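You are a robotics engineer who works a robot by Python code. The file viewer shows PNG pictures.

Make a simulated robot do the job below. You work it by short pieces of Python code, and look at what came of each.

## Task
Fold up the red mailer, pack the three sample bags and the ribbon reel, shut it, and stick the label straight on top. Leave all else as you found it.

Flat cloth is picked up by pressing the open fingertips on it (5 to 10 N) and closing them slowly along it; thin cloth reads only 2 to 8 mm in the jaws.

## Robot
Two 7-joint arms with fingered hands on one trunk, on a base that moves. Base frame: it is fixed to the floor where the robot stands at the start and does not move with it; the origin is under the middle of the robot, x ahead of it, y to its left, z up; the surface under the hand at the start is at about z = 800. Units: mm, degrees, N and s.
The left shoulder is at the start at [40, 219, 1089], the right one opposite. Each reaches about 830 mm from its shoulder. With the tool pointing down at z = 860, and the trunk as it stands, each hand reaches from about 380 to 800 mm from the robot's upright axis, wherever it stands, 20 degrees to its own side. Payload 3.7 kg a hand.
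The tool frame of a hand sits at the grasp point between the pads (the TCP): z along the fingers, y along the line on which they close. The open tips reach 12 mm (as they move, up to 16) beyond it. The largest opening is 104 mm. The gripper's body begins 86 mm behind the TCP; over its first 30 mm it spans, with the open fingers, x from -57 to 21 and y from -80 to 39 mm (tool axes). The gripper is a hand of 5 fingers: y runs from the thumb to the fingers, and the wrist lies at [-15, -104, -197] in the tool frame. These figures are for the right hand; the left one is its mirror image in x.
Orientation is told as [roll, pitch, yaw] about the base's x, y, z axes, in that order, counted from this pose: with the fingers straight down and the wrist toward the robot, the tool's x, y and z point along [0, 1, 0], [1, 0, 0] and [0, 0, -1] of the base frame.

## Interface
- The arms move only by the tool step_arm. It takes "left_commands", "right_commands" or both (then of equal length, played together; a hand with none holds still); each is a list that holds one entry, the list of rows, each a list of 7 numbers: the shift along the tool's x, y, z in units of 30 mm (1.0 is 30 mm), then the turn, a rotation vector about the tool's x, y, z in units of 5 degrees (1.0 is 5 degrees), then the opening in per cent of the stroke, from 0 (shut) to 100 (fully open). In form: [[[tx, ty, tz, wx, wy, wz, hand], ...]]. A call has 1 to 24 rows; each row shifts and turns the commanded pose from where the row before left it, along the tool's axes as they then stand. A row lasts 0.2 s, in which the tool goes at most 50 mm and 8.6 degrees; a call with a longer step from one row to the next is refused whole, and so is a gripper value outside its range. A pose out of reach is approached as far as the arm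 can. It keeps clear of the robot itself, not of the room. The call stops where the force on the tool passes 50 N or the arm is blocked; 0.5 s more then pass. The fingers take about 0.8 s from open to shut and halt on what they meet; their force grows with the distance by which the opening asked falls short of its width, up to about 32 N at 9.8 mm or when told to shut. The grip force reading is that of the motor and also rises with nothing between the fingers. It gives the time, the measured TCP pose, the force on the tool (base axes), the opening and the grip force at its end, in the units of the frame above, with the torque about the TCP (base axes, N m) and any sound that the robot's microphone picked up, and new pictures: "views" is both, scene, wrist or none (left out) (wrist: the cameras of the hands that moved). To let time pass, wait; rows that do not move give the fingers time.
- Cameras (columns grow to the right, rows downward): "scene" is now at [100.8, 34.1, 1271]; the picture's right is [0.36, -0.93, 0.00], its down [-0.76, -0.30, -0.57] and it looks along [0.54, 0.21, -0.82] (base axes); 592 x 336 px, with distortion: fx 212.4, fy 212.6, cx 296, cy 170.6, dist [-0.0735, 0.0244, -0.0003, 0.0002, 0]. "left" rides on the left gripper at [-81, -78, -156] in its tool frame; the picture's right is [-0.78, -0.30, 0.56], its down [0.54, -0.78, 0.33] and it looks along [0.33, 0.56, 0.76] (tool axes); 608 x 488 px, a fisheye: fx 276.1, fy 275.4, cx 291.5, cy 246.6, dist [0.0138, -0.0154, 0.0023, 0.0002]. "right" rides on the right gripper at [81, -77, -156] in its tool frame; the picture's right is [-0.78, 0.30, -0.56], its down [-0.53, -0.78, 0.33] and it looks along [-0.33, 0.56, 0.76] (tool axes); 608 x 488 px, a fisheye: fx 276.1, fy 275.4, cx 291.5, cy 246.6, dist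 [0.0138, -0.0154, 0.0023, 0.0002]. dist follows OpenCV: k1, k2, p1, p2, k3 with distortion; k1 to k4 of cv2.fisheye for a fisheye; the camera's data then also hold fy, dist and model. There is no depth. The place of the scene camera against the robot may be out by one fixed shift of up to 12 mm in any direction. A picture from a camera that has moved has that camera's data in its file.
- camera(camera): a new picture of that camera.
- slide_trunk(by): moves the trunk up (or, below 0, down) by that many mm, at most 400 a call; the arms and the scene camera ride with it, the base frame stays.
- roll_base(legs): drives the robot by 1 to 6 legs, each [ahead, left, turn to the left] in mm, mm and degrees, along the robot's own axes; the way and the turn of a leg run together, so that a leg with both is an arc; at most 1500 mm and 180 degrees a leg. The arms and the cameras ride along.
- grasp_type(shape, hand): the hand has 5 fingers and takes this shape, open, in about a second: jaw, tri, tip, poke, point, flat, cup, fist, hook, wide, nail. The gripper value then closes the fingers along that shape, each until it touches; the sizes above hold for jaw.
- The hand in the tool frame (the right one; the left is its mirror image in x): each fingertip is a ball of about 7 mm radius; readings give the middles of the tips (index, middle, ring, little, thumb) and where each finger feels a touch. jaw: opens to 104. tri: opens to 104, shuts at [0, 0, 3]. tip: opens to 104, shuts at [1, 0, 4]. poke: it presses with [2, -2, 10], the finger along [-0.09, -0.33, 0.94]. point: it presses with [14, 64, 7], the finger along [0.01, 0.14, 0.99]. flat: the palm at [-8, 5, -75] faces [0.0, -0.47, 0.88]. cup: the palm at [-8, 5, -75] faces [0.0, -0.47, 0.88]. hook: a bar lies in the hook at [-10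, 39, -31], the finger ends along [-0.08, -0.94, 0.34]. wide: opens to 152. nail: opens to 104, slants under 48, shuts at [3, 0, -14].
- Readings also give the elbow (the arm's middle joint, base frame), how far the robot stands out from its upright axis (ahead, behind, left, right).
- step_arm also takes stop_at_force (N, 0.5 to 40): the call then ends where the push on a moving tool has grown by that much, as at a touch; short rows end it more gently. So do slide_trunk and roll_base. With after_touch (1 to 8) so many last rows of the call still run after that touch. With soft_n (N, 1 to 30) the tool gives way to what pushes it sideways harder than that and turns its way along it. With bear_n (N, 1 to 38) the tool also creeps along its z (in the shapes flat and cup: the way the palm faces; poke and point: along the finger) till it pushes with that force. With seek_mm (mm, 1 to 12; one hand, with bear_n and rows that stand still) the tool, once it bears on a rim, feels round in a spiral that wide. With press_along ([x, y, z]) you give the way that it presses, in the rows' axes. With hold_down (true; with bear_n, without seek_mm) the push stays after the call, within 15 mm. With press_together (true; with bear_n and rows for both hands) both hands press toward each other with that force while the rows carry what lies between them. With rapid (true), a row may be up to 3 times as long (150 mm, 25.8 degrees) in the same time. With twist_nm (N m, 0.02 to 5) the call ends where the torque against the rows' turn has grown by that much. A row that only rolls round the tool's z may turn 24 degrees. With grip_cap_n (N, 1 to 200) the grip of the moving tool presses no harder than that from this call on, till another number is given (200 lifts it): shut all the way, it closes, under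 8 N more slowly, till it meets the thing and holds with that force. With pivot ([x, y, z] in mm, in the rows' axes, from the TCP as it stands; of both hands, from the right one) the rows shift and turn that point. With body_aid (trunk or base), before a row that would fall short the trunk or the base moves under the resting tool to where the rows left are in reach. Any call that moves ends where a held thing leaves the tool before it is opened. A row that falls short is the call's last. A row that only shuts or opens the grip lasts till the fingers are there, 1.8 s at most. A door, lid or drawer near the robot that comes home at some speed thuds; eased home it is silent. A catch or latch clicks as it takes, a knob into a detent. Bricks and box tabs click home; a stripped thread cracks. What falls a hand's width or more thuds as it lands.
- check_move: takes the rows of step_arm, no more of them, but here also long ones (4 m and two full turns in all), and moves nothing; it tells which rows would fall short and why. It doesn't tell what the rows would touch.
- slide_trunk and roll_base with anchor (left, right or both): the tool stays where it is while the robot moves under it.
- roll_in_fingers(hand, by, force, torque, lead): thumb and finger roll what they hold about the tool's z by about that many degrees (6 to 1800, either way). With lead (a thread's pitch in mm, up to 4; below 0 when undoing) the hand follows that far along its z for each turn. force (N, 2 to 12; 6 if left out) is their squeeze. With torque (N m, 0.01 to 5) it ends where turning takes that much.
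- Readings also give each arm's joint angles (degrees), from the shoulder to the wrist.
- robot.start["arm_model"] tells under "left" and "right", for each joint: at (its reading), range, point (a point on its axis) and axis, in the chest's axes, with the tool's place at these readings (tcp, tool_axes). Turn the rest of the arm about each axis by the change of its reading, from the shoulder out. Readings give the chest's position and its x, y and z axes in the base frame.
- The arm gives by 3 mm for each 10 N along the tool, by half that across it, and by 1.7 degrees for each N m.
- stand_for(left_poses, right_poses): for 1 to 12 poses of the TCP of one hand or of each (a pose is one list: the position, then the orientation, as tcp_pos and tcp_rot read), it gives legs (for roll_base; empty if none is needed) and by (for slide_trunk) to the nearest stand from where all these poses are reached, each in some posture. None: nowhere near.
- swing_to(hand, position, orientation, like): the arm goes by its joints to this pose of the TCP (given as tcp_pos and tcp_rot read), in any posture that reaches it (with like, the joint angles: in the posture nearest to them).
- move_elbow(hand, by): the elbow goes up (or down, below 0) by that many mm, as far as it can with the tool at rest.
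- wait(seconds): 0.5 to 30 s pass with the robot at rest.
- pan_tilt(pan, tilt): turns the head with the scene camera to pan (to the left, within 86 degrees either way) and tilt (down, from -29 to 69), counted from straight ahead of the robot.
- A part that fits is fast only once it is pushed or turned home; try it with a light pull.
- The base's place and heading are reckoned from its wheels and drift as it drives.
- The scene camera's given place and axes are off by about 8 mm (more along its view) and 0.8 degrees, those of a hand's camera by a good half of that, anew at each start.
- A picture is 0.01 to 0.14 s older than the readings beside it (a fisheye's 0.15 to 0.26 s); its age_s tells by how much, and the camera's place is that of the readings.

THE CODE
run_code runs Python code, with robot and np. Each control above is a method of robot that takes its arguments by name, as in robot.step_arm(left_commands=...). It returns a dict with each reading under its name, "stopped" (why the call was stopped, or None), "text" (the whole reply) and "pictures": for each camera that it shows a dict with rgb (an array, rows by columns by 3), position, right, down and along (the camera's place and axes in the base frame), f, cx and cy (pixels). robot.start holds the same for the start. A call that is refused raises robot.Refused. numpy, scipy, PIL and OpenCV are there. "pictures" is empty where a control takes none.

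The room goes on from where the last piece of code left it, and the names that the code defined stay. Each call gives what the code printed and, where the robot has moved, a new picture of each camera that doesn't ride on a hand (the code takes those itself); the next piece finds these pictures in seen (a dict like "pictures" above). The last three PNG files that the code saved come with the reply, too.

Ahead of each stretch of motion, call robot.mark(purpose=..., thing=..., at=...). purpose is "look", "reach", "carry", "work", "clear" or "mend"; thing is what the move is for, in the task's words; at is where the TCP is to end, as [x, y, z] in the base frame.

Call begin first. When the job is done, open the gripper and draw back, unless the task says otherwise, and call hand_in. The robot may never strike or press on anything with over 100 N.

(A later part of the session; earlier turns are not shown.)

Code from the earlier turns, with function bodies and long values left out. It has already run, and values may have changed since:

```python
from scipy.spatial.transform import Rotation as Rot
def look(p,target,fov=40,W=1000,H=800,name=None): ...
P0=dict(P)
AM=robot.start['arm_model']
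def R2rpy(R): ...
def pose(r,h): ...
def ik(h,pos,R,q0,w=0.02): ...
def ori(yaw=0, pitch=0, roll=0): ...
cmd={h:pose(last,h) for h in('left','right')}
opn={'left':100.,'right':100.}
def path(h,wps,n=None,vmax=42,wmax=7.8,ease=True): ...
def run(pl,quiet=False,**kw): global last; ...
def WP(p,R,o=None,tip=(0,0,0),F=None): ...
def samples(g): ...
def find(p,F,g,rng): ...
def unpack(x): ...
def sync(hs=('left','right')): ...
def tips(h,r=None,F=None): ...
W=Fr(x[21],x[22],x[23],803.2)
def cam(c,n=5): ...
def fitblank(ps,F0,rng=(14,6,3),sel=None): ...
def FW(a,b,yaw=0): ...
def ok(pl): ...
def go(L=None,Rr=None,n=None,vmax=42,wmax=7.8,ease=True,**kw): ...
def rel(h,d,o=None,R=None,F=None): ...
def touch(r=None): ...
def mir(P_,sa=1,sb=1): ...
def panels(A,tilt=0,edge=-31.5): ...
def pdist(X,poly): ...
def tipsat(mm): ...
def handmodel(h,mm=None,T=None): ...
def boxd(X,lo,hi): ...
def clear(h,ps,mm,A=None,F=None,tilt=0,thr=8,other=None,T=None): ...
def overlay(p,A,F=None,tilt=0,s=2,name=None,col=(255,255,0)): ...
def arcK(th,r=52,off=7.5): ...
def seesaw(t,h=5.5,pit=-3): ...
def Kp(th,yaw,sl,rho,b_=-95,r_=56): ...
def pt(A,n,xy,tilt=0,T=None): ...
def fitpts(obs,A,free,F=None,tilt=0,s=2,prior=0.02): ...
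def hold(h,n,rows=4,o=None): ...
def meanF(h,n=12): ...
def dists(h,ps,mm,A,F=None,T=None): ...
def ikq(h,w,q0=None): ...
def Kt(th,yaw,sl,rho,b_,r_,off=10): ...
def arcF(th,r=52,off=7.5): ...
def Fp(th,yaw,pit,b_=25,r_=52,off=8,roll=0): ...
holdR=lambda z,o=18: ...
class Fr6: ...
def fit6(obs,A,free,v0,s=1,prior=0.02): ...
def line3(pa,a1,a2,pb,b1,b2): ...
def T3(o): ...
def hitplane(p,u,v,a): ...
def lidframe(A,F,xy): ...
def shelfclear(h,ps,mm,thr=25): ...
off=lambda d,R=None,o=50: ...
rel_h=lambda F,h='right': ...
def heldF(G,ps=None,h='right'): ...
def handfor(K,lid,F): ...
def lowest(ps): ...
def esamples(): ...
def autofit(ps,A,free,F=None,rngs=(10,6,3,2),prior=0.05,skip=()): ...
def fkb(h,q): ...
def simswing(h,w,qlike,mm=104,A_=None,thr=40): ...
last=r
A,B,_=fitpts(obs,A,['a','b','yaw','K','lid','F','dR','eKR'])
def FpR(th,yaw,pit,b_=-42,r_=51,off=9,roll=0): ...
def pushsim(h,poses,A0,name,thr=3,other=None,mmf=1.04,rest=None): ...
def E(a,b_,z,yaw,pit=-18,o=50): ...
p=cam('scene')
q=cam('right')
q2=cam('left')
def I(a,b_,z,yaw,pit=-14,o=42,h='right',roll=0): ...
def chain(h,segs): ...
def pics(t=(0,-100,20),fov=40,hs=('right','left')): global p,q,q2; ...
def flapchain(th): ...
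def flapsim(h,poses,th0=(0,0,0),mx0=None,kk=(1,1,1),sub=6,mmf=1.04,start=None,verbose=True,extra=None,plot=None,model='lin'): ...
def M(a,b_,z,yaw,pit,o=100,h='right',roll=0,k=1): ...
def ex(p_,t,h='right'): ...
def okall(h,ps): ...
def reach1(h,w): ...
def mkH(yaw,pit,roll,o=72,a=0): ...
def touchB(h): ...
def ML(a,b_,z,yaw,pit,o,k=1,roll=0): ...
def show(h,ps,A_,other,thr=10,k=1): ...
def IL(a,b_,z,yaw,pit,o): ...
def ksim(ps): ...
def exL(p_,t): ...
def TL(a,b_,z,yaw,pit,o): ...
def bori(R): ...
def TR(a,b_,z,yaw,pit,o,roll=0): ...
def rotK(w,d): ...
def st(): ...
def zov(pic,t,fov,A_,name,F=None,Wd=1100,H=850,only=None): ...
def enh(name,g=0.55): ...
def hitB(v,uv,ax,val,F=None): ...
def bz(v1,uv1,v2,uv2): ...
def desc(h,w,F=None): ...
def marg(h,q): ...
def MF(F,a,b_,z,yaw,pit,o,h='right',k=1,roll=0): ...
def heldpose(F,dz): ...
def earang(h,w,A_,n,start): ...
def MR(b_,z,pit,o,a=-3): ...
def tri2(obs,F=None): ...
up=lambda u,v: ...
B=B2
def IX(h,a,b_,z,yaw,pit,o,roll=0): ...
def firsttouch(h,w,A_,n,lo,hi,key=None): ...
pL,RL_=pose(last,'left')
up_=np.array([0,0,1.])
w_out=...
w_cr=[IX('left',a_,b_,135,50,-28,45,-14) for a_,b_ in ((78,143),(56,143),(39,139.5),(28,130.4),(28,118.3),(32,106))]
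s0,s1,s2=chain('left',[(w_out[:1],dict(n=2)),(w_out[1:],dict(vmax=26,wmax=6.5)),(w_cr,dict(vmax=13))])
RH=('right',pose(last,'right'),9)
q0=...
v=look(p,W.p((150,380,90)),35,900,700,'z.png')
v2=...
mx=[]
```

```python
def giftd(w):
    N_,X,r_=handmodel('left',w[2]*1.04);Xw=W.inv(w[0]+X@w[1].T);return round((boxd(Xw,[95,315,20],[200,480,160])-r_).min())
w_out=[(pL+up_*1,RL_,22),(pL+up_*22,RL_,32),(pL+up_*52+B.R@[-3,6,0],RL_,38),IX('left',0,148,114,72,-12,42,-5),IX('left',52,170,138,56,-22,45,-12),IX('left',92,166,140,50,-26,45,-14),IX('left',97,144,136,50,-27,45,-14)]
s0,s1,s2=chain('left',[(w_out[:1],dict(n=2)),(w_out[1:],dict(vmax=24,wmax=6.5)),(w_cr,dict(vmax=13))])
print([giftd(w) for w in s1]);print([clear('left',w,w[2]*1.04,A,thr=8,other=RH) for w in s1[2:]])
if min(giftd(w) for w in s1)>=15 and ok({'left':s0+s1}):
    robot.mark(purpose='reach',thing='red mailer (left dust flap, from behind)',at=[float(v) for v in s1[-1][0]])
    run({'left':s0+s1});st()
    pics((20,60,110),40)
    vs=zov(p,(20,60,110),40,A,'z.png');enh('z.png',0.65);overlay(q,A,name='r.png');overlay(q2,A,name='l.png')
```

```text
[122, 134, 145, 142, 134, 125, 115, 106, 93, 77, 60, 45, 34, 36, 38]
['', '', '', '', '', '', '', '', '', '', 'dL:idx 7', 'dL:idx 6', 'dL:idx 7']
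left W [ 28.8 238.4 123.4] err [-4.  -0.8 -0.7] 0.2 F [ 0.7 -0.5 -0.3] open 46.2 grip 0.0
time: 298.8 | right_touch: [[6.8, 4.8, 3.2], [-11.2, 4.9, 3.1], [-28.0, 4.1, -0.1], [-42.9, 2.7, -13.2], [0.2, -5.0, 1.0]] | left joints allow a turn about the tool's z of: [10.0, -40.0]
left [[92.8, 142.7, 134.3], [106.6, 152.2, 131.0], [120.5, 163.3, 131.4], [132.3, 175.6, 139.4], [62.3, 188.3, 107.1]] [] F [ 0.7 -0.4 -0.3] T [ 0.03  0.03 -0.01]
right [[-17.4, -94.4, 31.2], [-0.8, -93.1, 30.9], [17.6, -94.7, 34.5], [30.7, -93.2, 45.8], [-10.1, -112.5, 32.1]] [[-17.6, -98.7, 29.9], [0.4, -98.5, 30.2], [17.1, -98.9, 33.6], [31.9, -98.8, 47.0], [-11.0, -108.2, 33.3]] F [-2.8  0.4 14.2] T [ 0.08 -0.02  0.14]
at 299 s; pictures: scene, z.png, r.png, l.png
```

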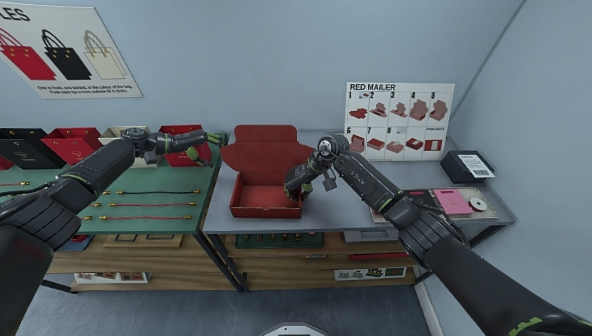

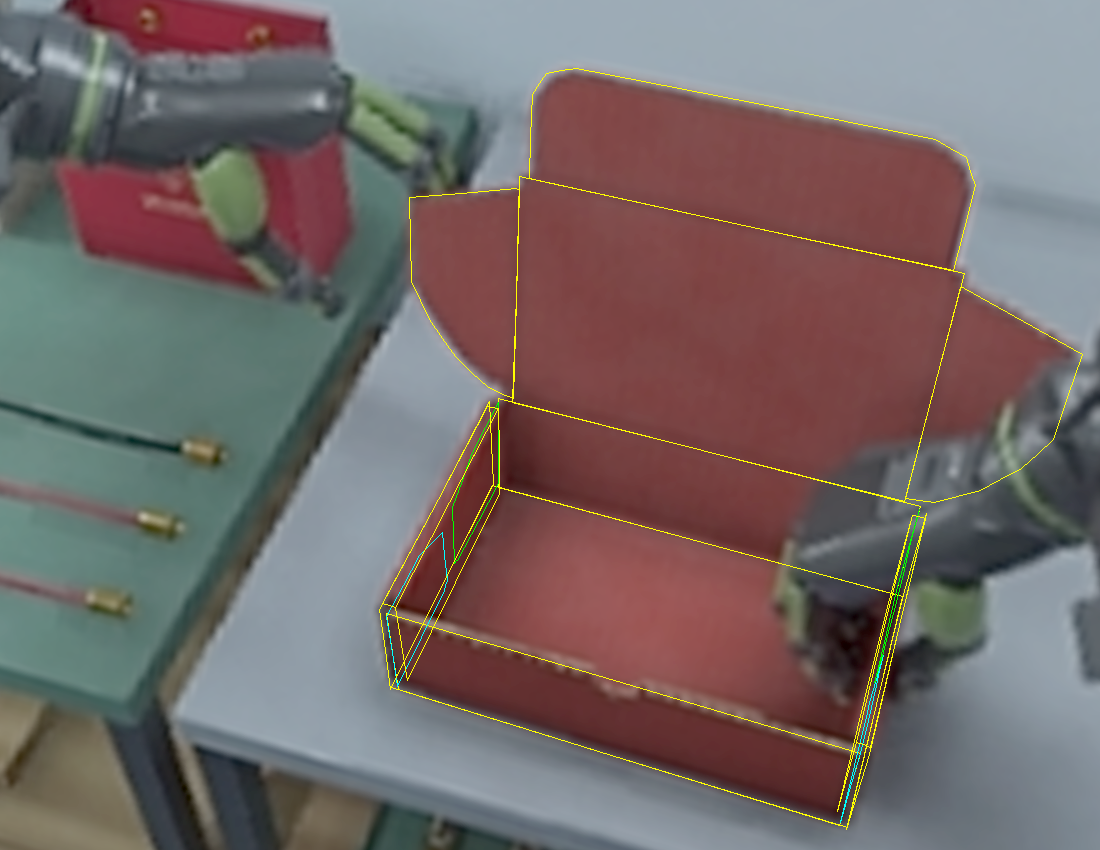

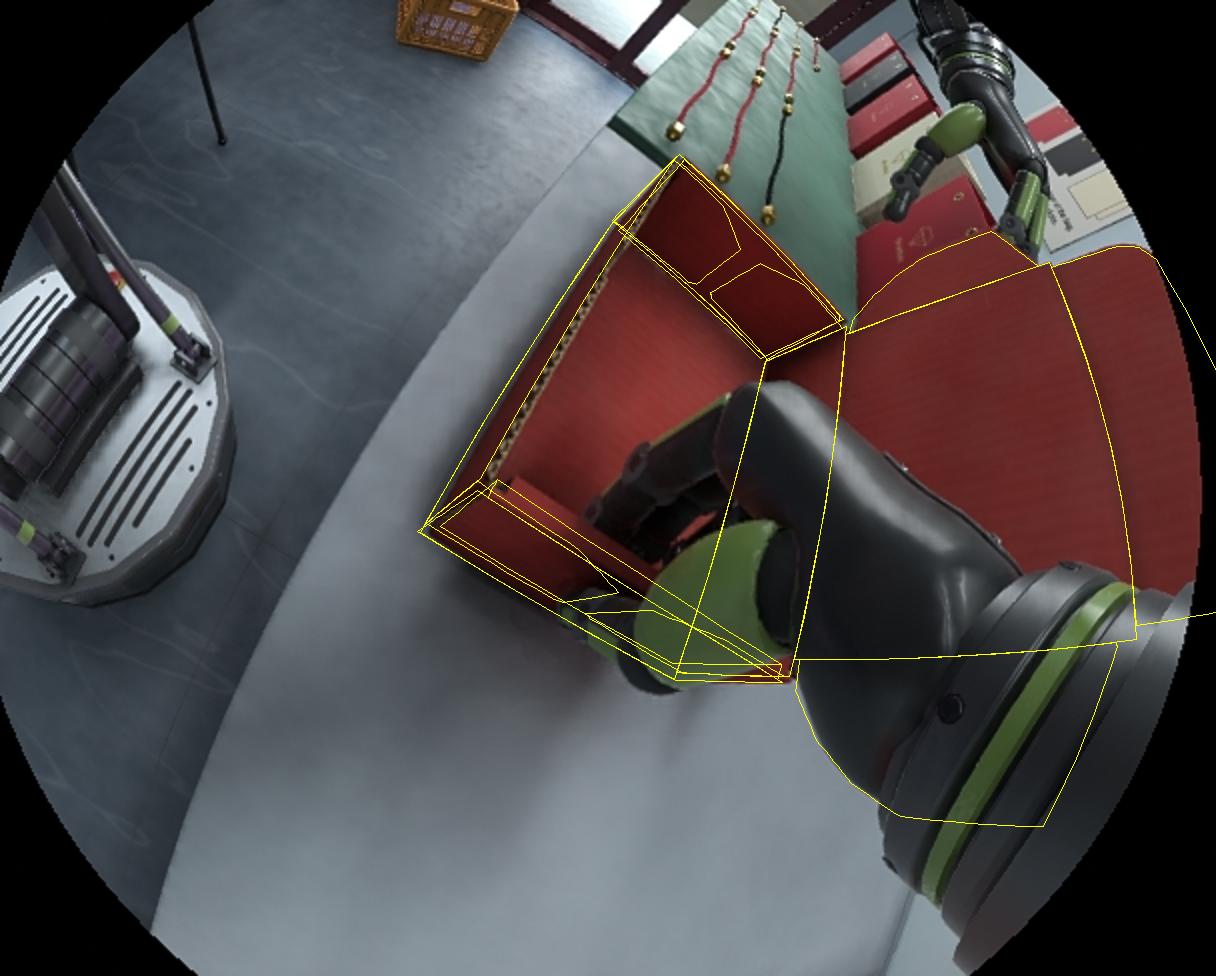

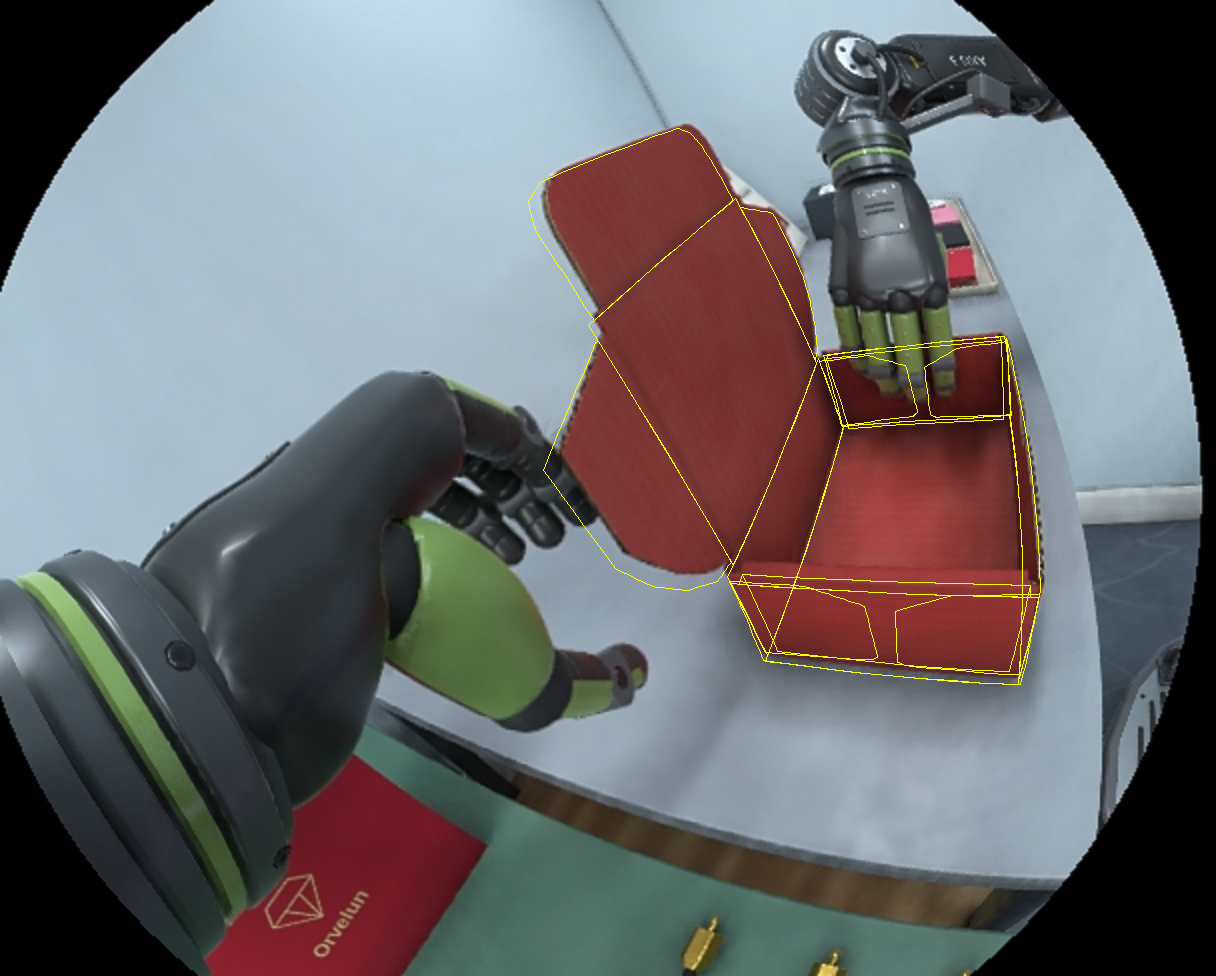

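```python
w_cr=[IX('left',a_,b_,134,50,-28,45,-14) for a_,b_ in ((80,141.5),(57,141),(41,138),(30,129.5),(30,118),(34,106.5))]
ps=path('left',w_cr,vmax=11)
if ok({'left':ps}):
    robot.mark(purpose='work',thing='red mailer (crease the left dust flap)',at=[float(v) for v in ps[-1][0]])
    run({'left':ps});st()
    pics((20,60,110),40)
    Ax=dict(A,dL=90,lid=2)
    vs=zov(p,(20,60,110),40,Ax,'z.png');enh('z.png',0.65);overlay(q,Ax,name='r.png');overlay(q2,Ax,name='l.png')
```

```text
left W [-34.5 203.9 122. ] err [-3.   0.   0.4] 0.4 F [-0.4  3.2 -0.2] open 46.2 grip 0.0
time: 301.6 | left_touch: [[-10.8, 36.6, 6.1], -, -, -, -] | right_touch: [[6.3, 5.6, 3.0], [-11.3, 4.6, 3.0], [-28.3, 3.9, 0.2], [-41.6, 3.4, -12.9], [0.1, -5.0, 1.1]] | left joints allow a turn about the tool's z of: [60.0, -30.0]
left [[30.8, 106.1, 133.3], [44.6, 115.5, 130.0], [58.5, 126.6, 130.4], [70.2, 139.0, 138.3], [0.4, 151.3, 105.4]] [[30.9, 98.0, 136.1], None, None, None, None] F [-0.5  3.1 -0.2] T [-0.09 -0.03 -0.01]
right [[-16.9, -95.1, 30.8], [-0.3, -93.9, 30.6], [18.1, -95.5, 34.2], [31.2, -94.0, 45.5], [-10.3, -113.8, 32.5]] [[-16.7, -98.6, 29.7], [0.9, -99.6, 30.0], [17.9, -99.9, 33.1], [31.1, -98.9, 46.3], [-10.5, -108.9, 32.9]] F [-2.9 -1.1 13.9] T [ 0.05 -0.04  0.13]
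at 302 s; pictures: scene, z.png, r.png, l.png
```

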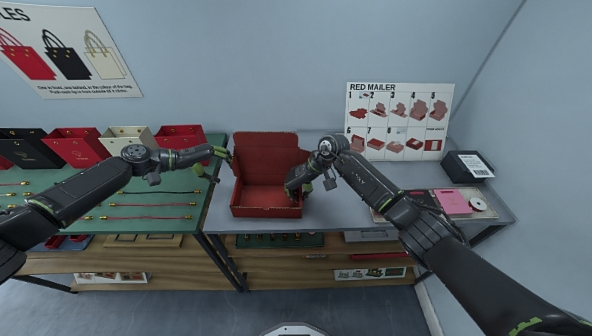

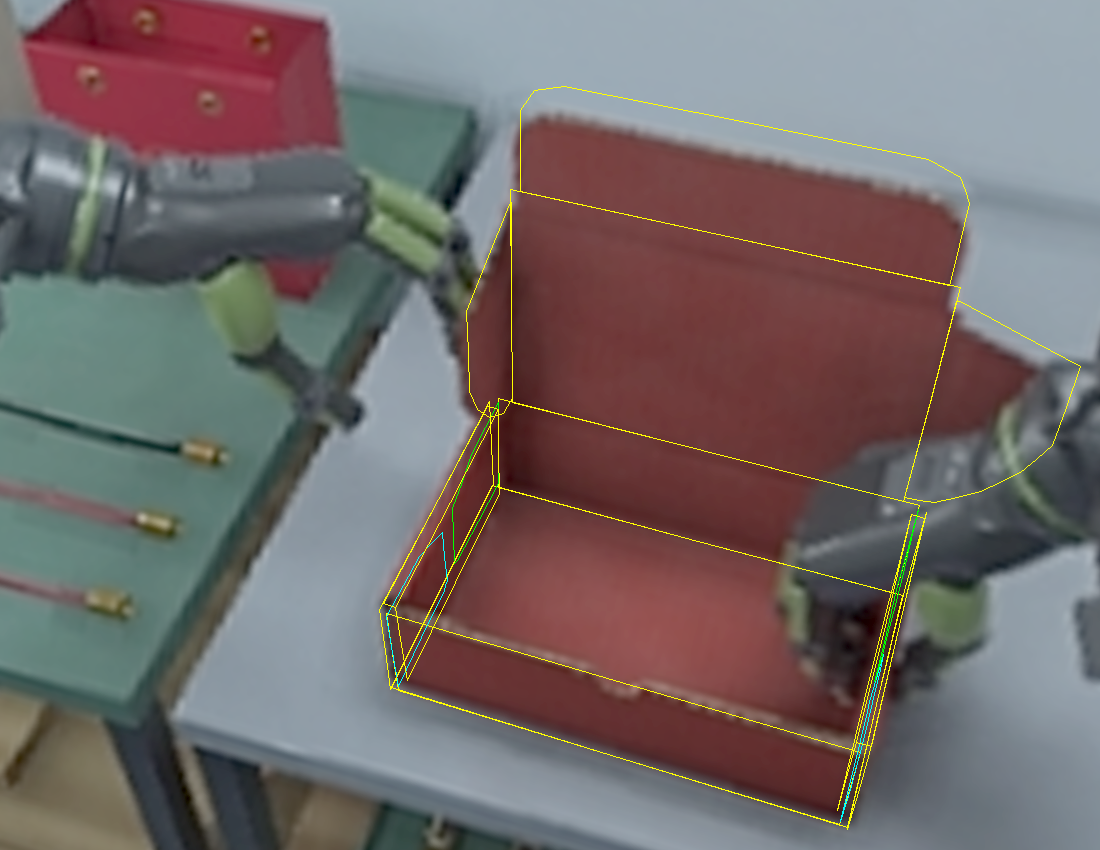

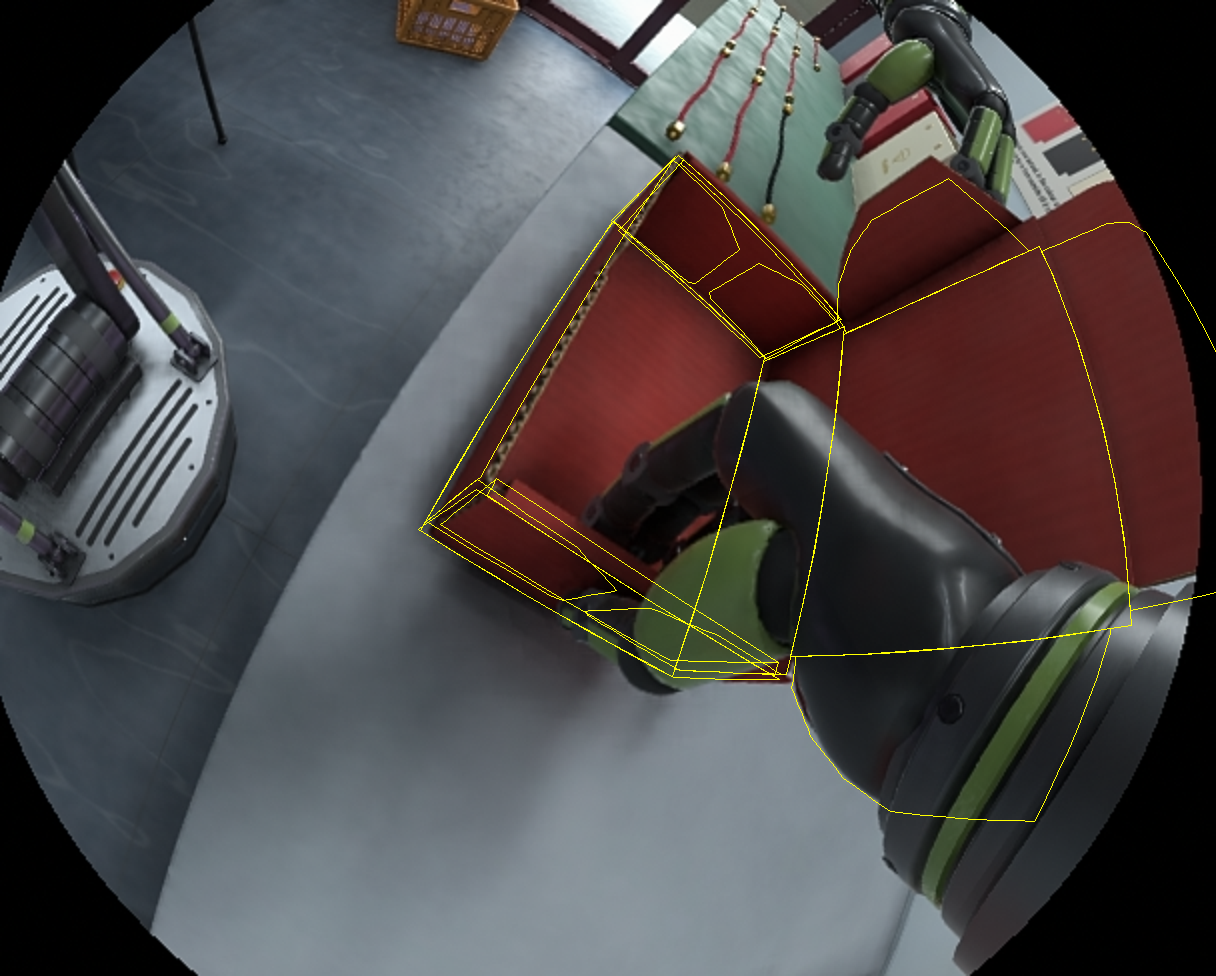

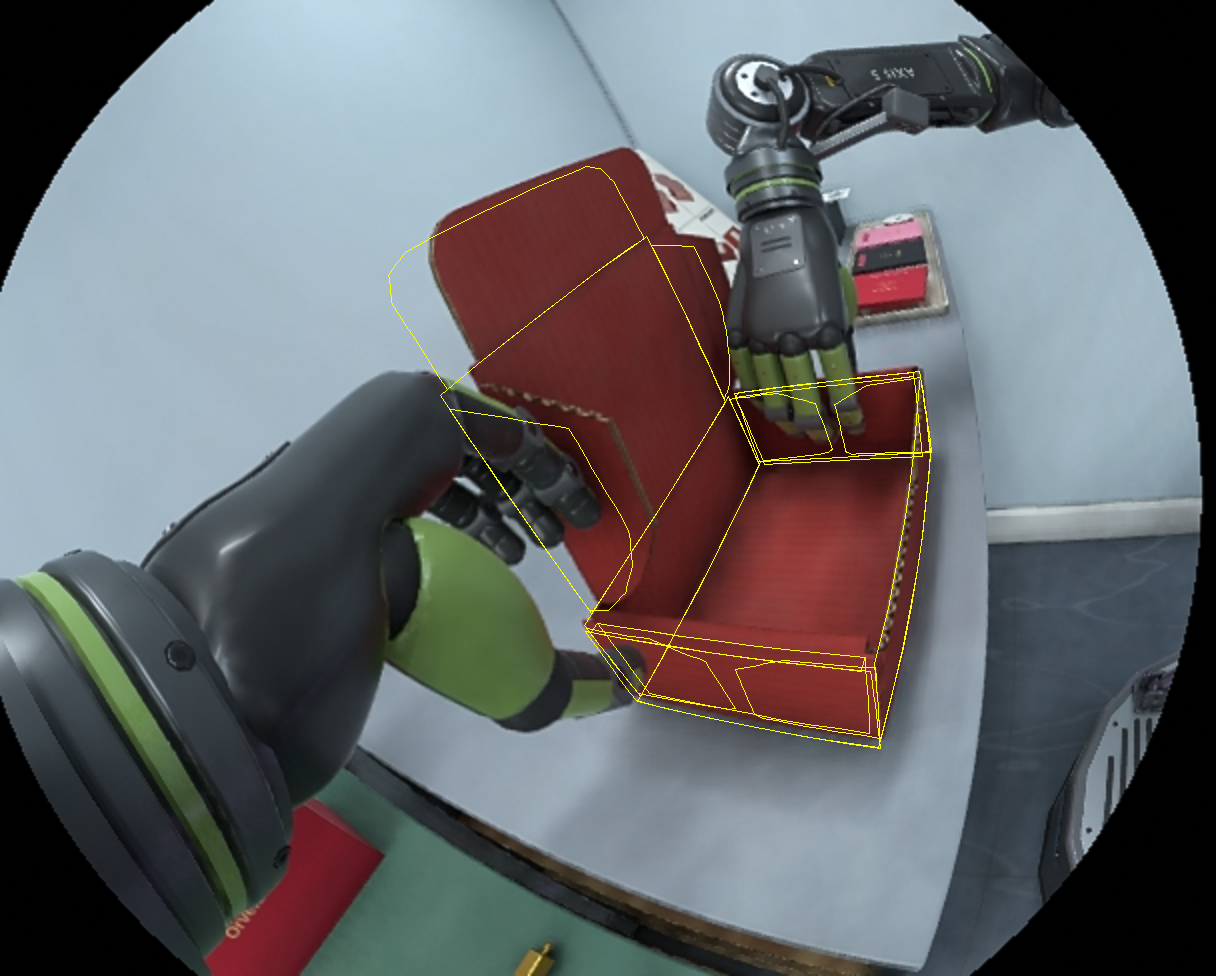

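```python
vS=look(p,W.p((20,-640,50)),28,1100,850,'z.png');enh('z.png',0.7)
v0=look(P0['scene'],W.p((20,-640,50)),35,1100,850,'r.png');enh('r.png',0.7)
vL=look(q2,W.p((-40,-560,30)),22,1100,850,'l.png')
```

```text
at 302 s; pictures: z.png, r.png, l.png
```

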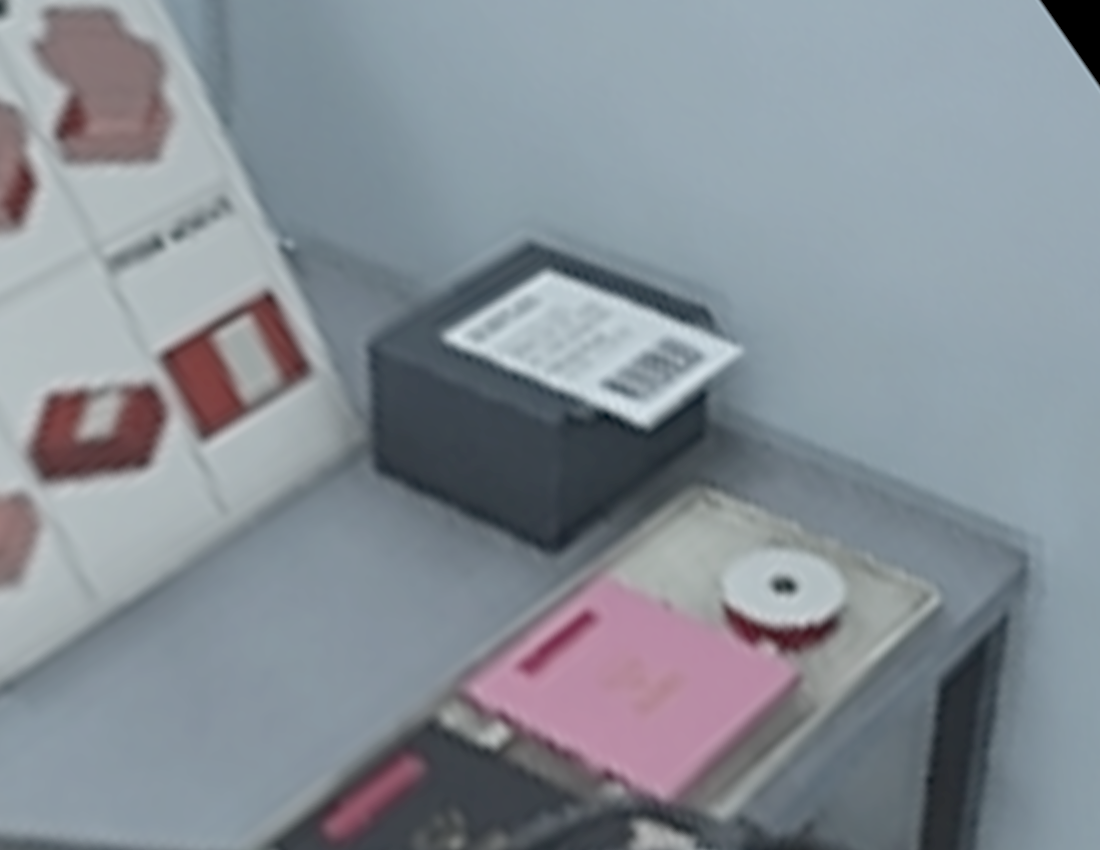

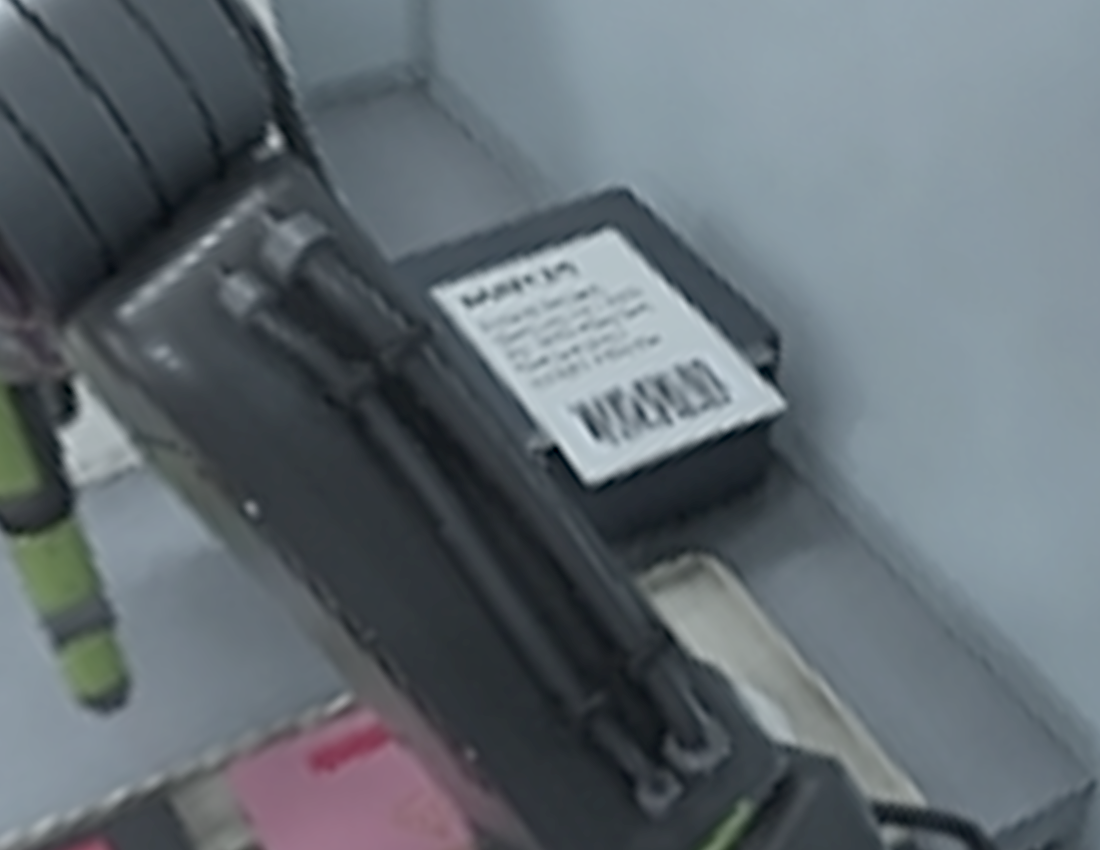

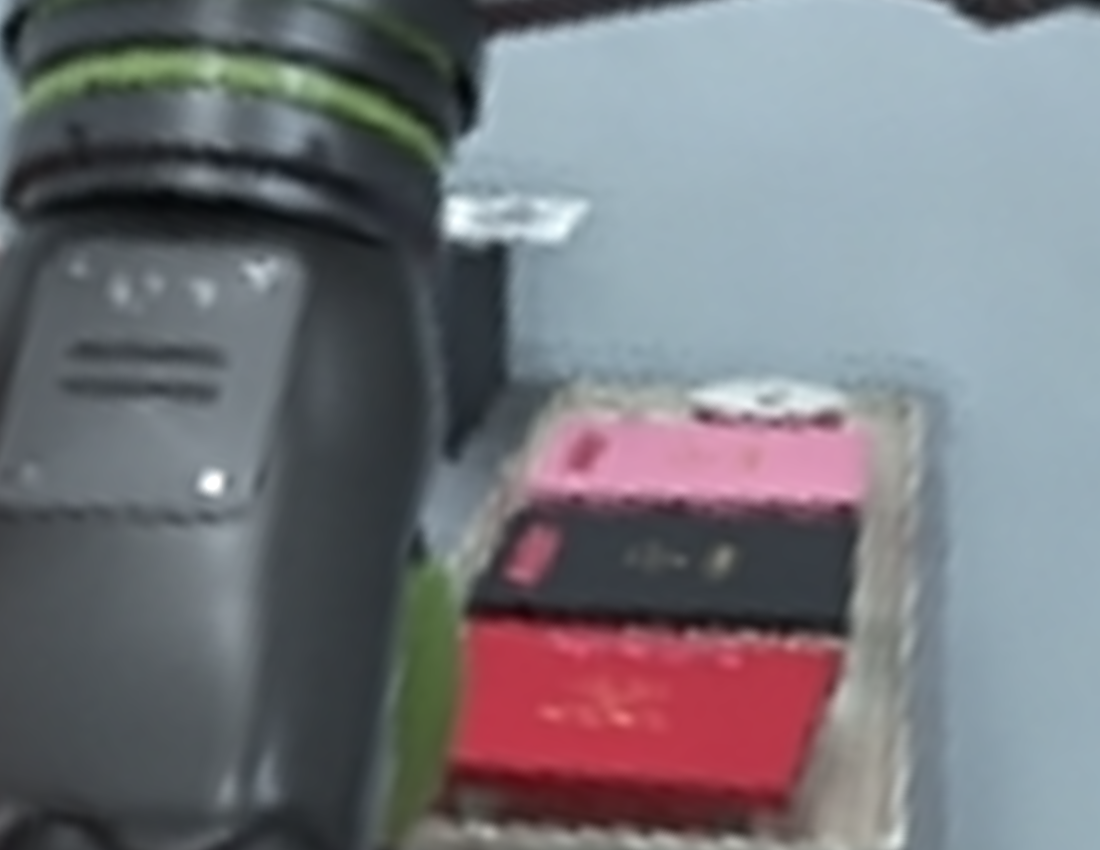

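```python
print('label FL',tri2([(vS,648,428),(v0,590,487),(vL,563,240)]))
print('label FR',tri2([(vS,745,352),(v0,787,406),(vL,590,202)]))
print('label BL',tri2([(vS,443,337),(v0,430,291)]))
print('label BR',tri2([(vS,548,271),(v0,610,228)]))
print('disp BR top',tri2([(vS,533,240),(v0,620,187)]),'disp FL bottom',hitB(vS,(553,548),2,-2.5,W),'FR bottom',hitB(vS,(705,440),2,-2.5,W),'BL bottom',hitB(vS,(376,468),2,-2.5,W))
print('reel hub',tri2([(vS,784,585),(vL,768,397)]), hitB(vS,(722,585),2,22,W),hitB(vS,(847,587),2,22,W))
print('pink',[hitB(vS,uv,2,20,W) for uv in ((462,690),(612,578),(800,675),(665,797))])
print('table FR',hitB(vS,(1028,556),2,-2.5,W),hitB(v0,(1092,783),2,-2.5,W),'tray',hitB(vS,(940,598),2,10,W),hitB(vS,(693,486),2,10,W))
print('wall corner',hitB(v0,(425,85),2,-2.5,W))
```

```text
label FL (array([ -37.6, -626.4,   77.9]), array([4.3, 3. , 2.4]))
label FR (array([ -36.7, -701.8,   78.6]), array([3.3, 2.1, 1.7]))
label BL (array([  57.5, -613. ,   94.6]), array([0.3, 0.3]))
label BR (array([  55.7, -683.7,   96.8]), array([0.9, 0.9]))
disp BR top (array([  76.4, -699.6,   97.6]), array([0., 0.])) disp FL bottom [   6.  -624.3   -2.5] FR bottom [ 6.000e-01 -7.362e+02 -2.500e+00] BL bottom [ 109.8 -621.7   -2.5]
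reel hub (array([-104.5, -639.5,   22.2]), array([1.3, 1.3])) [ -85.3 -622.7   22. ] [-127.5 -653.9   22. ]
pink [array([ -40.1, -506. ,   20. ]), array([ -44.4, -600.1,   20. ]), array([-141.2, -596.3,   20. ]), array([-138.8, -506.4,   20. ])]
table FR [-164.8 -750.    -2.5] [-165.1 -741.    -2.5] tray [-155.5 -685.3   10. ] [ -25.9 -687.3   10. ]
wall corner [ 324.4 -731.7   -2.5]
at 302 s; pictures: none, as the robot has not moved
```

```python
def ikb(h,w,q0,shift=(0,0,0),dyaw=0):
    Rc=np.array(last['chest axes']).T;Rc=Rot.from_euler('z',dyaw,degrees=True).as_matrix()@Rc
    pc=np.array(last['chest position'])+W.R@np.array(shift,float)
    return ik(h,Rc.T@(w[0]-pc),Rc.T@w[1],np.array(q0,float))
def bestq(h,w,br,shift=(0,0,0),n=10,dyaw=0):
    rg=np.array(AM[h]['range']);rs=np.random.RandomState(0);best=None
    for i in range(n):
        q0=np.array([rs.uniform(20,90),rs.uniform(0,60),rs.uniform(-110,0),rs.uniform(50,110),*((-130,70,130) if br>0 else (30,-70,-20))])
        q_,e,er=ikb(h,w,q0,shift,dyaw)
        if e<1 and er<0.5 and np.sign(q_[5])==br:
            m=np.minimum(q_-rg[:,0],rg[:,1]-q_).min()
            if best is None or m>best[0]: best=(round(m),np.round(q_).astype(int).tolist())
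    return best
T_={'red0':((-95,-318,20),-4),'red90':((-95,-318,20),86),'black0':((-93,-439,20),0),'black90':((-93,-439,20),90),'pink0':((-91,-552,20),0),'pink90':((-91,-552,20),90),'reel0':((-105,-639,15),0),'reel-30':((-105,-639,15),-30),'box0':((-57,95,12),-2),'box90':((-57,95,12),88),'reelbox30':((-50,15,15),30)}
for k_,(pp,yw) in T_.items():
    w=WP(pp,ori(yw,0),90);print(k_,'cur',bestq('right',w,1,n=6),'| nat',bestq('right',w,-1,n=6))
```

```text
red0 cur None | nat (44, [34, 56, -53, 100, 33, -55, 49])
red90 cur (42, [54, 47, -63, 59, -72, 73, 91]) | nat (39, [50, 45, -55, 59, 102, -76, -88])
black0 cur (10, [15, 26, 15, 85, -149, 71, 162]) | nat (59, [20, 58, -28, 85, 53, -47, 13])
black90 cur None | nat None
pink0 cur (22, [22, 40, 11, 63, -131, 63, 150]) | nat (61, [23, 55, -16, 63, 69, -49, -20])
pink90 cur None | nat None
reel0 cur (32, [36, 50, -3, 34, -112, 56, 131]) | nat (32, [36, 48, 3, 34, 63, -57, -50])
reel-30 cur (1, [27, 36, 22, 54, -156, 58, 171]) | nat (52, [38, 65, -50, 54, 65, -36, 22])
box0 cur None | nat (17, [51, -6, -73, 63, 12, -74, 70])
box90 cur (18, [61, -5, -69, 36, -94, 58, 118]) | nat (17, [59, -6, -62, 36, 80, -60, -62])
reelbox30 cur None | nat (37, [52, 14, -72, 77, 34, -55, 32])
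at 302 s; pictures: none, as the robot has not moved
```

```python
A.update(dL=37,lid=-2.8)
def sim2(h,q0,q1,mm=40,thr=40,n=11):
    out=[]
    for t in np.linspace(0,1,n):
        ps,Pj=fkb(h,q0+(q1-q0)*t);print('  ',np.round(W.inv(ps[0])),np.round(R2rpy(W.R.T@ps[1])),'elbow',np.round(W.inv(Pj[3])),clear(h,ps,mm,A,thr=thr))
qR=np.array(last['right_joint angles'])
for ws,we in ((WP([-100,-110,120],ori(70,0),40),WP([-100,-318,110],ori(-4,0),40)),(WP([-130,-150,120],ori(70,-10),40),WP([-120,-318,110],ori(-4,-10),40))):
    qs,e,_=ikq('right',ws,qR);qe,e2,_=ikq('right',we,np.array([30,45,-50,105,30,-65,45.]));print(np.round(qs),np.round(qe),e,e2)
    sim2('right',qs,qe)
```

```text
[  41.   26.  -33.   93. -115.   83.  147.] [ 35.  59. -41. 109.  40. -68.  44.] 0.005489090541233414 0.0018739180447680513
   [-100. -110.  120.] [ 0.  0. 70.] elbow [-358. -352.  212.] 
   [-93. -69. 160.] [ -4. -18.  77.] elbow [-366. -368.  216.] 
   [-83. -46. 214.] [-10. -36.  80.] elbow [-374. -383.  220.] 
   [-65. -47. 269.] [-14. -51.  78.] elbow [-383. -398.  225.] 
   [-38. -71. 313.] [-13. -63.  68.] elbow [-392. -413.  231.] 
   [  -7. -113.  334.] [  1. -69.  42.] elbow [-401. -426.  238.] 
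   [  20. -165.  324.] [ 17. -65.  14.] elbow [-410. -440.  246.] 
   [  31. -218.  285.] [ 20. -54.  -1.] elbow [-420. -452.  254.] 
   [  18. -263.  226.] [ 14. -39.  -6.] elbow [-430. -464.  263.] 
   [ -27. -297.  162.] [  7. -21.  -6.] elbow [-440. -475.  273.] 
   [-100. -318.  110.] [-0. -0. -4.] elbow [-451. -485.  284.] 
[  29.   34.  -22.  101. -105.   78.  139.] [ 24.  65. -39. 119.  27. -59.  56.] 0.006918872074318268 0.004018661826978575
   [-130. -150.  120.] [  0. -10.  70.] elbow [-416. -392.  195.] 
   [-122. -117.  161.] [ -5. -25.  75.] elbow [-423. -406.  202.] 
   [-113.  -97.  209.] [-10. -39.  77.] elbow [-430. -419.  209.] 
   [-99. -95. 254.] [-13. -51.  74.] elbow [-437. -432.  218.] 
   [ -80. -110.  288.] [-11. -61.  64.] elbow [-445. -444.  227.] 
   [ -58. -137.  304.] [ -1. -65.  45.] elbow [-452. -455.  237.] 
   [ -37. -174.  298.] [ 12. -63.  22.] elbow [-460. -466.  247.] 
   [ -26. -215.  268.] [ 17. -55.   7.] elbow [-467. -476.  258.] 
   [ -33. -254.  220.] [ 14. -42.   0.] elbow [-475. -486.  270.] 
   [ -64. -289.  163.] [  7. -27.  -3.] elbow [-483. -495.  282.] 
   [-120. -318.  110.] [ -0. -10.  -4.] elbow [-490. -503.  295.]
at 302 s; pictures: none, as the robot has not moved
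```

```python
wl=[IX('left',39,120,135,50,-28,45,-14),IX('left',42,136,135,52,-27,44,-13),IX('left',32,165,132,58,-24,40,-10),IX('left',-15,195,118,72,-18,34,-4)]
sLp=path('left',wl,vmax=14,wmax=4);print(len(sLp))
pR,RR=pose(last,'right');Rc_=cmd['right'][1]
wr0=[(pR+up_*0,RR,24)]
wr=[(pR+up_*22,RR,32),(pR+up_*55,RR,36),WP([-95,-70,135],ori(80,-12),40),WP([-130,-130,172],ori(70,-28),45)]
s0,s1=chain('right',[(wr0,dict(n=2)),(wr,dict(vmax=26,wmax=6.5))]);print(len(s1))
k0=5
sRp=[(cmd['right'][0],cmd['right'][1],0)]*k0+s0+s1;sLp=sLp+[sLp[-1]]*(len(sRp)-len(sLp));print(len(sRp))
for wr_,wl_ in zip(sRp[k0:],sLp[k0:]): print(desc('right',wr_),'|',clear('right',wr_,wr_[2]*1.04,A,thr=9),'|L',clear('left',wl_,wl_[2]*1.04,A,thr=9))
print(ok({'left':sLp,'right':sRp}))
```

```text
11
12
19
idx [-18. -93.  24.] mid [ -1. -93.  24.] thb [ -12. -120.   28.] ori [-0.  7. 90.] o 12 | eFR:idx 5, eKR:ring 6, oR:thb 3, iR:mid 2 |L 
idx [-16. -85.  28.] mid [  1. -85.  27.] thb [ -10. -124.   32.] ori [-1.  6. 90.] o 24 | oR:thb 8 |L 
idx [-16. -83.  36.] mid [  1. -84.  36.] thb [ -10. -126.   41.] ori [-1.  6. 90.] o 27 |  |L 
idx [-16. -80.  56.] mid [  1. -81.  55.] thb [ -10. -129.   62.] ori [-1.  6. 90.] o 33 |  |L 
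idx [-16. -79.  76.] mid [  1. -80.  75.] thb [ -10. -130.   82.] ori [-1.  6. 90.] o 35 |  |L 
idx [-16. -80.  92.] mid [  0. -80.  92.] thb [ -12. -133.   96.] ori [-1.  3. 89.] o 37 |  |L 
idx [-20. -87. 107.] mid [ -3. -88. 106.] thb [ -17. -141.  106.] ori [-1. -1. 87.] o 38 |  |L 
idx [-25. -98. 120.] mid [  -9. -100.  119.] thb [ -24. -153.  115.] ori [-1. -6. 85.] o 39 |  |L 
idx [ -31. -111.  132.] mid [ -15. -113.  131.] thb [ -32. -166.  122.] ori [ -0. -10.  83.] o 40 |  |L 
idx [ -37. -123.  144.] mid [ -21. -126.  143.] thb [ -40. -178.  130.] ori [ -0. -14.  81.] o 41 |  |L 
idx [ -43. -136.  156.] mid [ -27. -140.  155.] thb [ -49. -192.  138.] ori [ -0. -18.  78.] o 42 |  |L 
idx [ -50. -152.  167.] mid [ -34. -156.  167.] thb [ -58. -207.  145.] ori [ -0. -22.  76.] o 43 |  |L 
idx [ -58. -169.  178.] mid [ -42. -173.  177.] thb [ -68. -223.  152.] ori [ -0. -26.  73.] o 44 |  |L 
idx [ -61. -177.  183.] mid [ -46. -182.  182.] thb [ -73. -230.  155.] ori [  0. -28.  72.] o 45 |  |L 
True
at 302 s; pictures: scene
```

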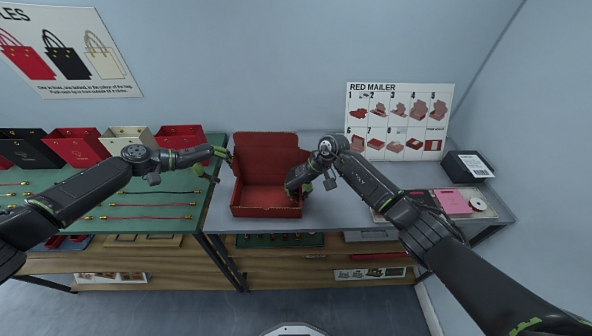

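```python
robot.mark(purpose='clear',thing='red mailer (folded; both hands let go)',at=[float(v) for v in sRp[-1][0]])
run({'left':sLp,'right':sRp});st()
pics((20,0,80),45)
vs=zov(p,(20,0,80),45,A,'z.png');enh('z.png',0.65);overlay(q,A,name='r.png');overlay(q2,A,name='l.png')
qR=np.array(last['right_joint angles']);print(qR)
we=WP([-115,-305,165],ori(-4,-22),45)
qe,e2,_=ikq('right',we,np.array([24,55,-39,119,27,-55,50.]));print(np.round(qe),e2);sim2('right',qR,qe)
```

```text
left W [-69.  294.  113.5] err [-2.8  0.5  0.1] 0.2 F [-0.3  0.5  0.5] open 36.5 grip 0.1
right W [-131.4 -132.1  171.2] err [-1.4 -2.1 -0.8] 0.3 F [0.6 0.8 0.1] open 46.8 grip 0.2
time: 305.9 | left joints allow a turn about the tool's z of: [70.0, -50.0] | right joints allow a turn about the tool's z of: [30.0, -360.0]
left [[-17.7, 195.2, 117.8], [-2.0, 200.0, 117.4], [15.1, 205.4, 120.0], [28.8, 211.4, 131.1], [-26.9, 242.0, 102.8]] [] F [-0.4  0.5  0.5] T [-0.03  0.    0.  ]
right [[-62.4, -179.4, 182.3], [-46.7, -184.2, 181.6], [-30.8, -190.4, 186.6], [-18.6, -198.2, 197.9], [-73.6, -232.8, 153.8]] [] F [0.6 0.9 0.1] T [0.02 0.03 0.01]
[ 22.4  32.7 -12.7 104.8 -93.   70.8 133.5]
[ 17.  65. -30. 128.  15. -60.  61.] 0.0034796071175623106
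   [-130. -133.  172.] [ -0. -28.  70.] elbow [-438. -390.  179.] 
   [-121. -116.  218.] [ -7. -41.  73.] elbow [-444. -404.  186.] 
   [-112. -110.  264.] [-12. -52.  74.] elbow [-451. -418.  195.] 
   [-102. -116.  304.] [-15. -61.  71.] elbow [-457. -432.  204.] 
   [ -88. -132.  332.] [-11. -68.  60.] elbow [-464. -444.  214.] 
   [ -71. -157.  344.] [  3. -71.  38.] elbow [-470. -456.  225.] 
   [ -56. -186.  336.] [ 16. -68.  16.] elbow [-477. -468.  237.] 
   [ -47. -217.  310.] [ 19. -60.   3.] elbow [-484. -478.  249.] 
   [ -51. -248.  268.] [ 16. -50.  -2.] elbow [-490. -488.  262.] 
   [ -73. -278.  217.] [  8. -37.  -4.] elbow [-497. -497.  275.] 
   [-115. -305.  165.] [ -0. -22.  -4.] elbow [-503. -505.  289.]
at 306 s; pictures: scene, z.png, r.png, l.png
```

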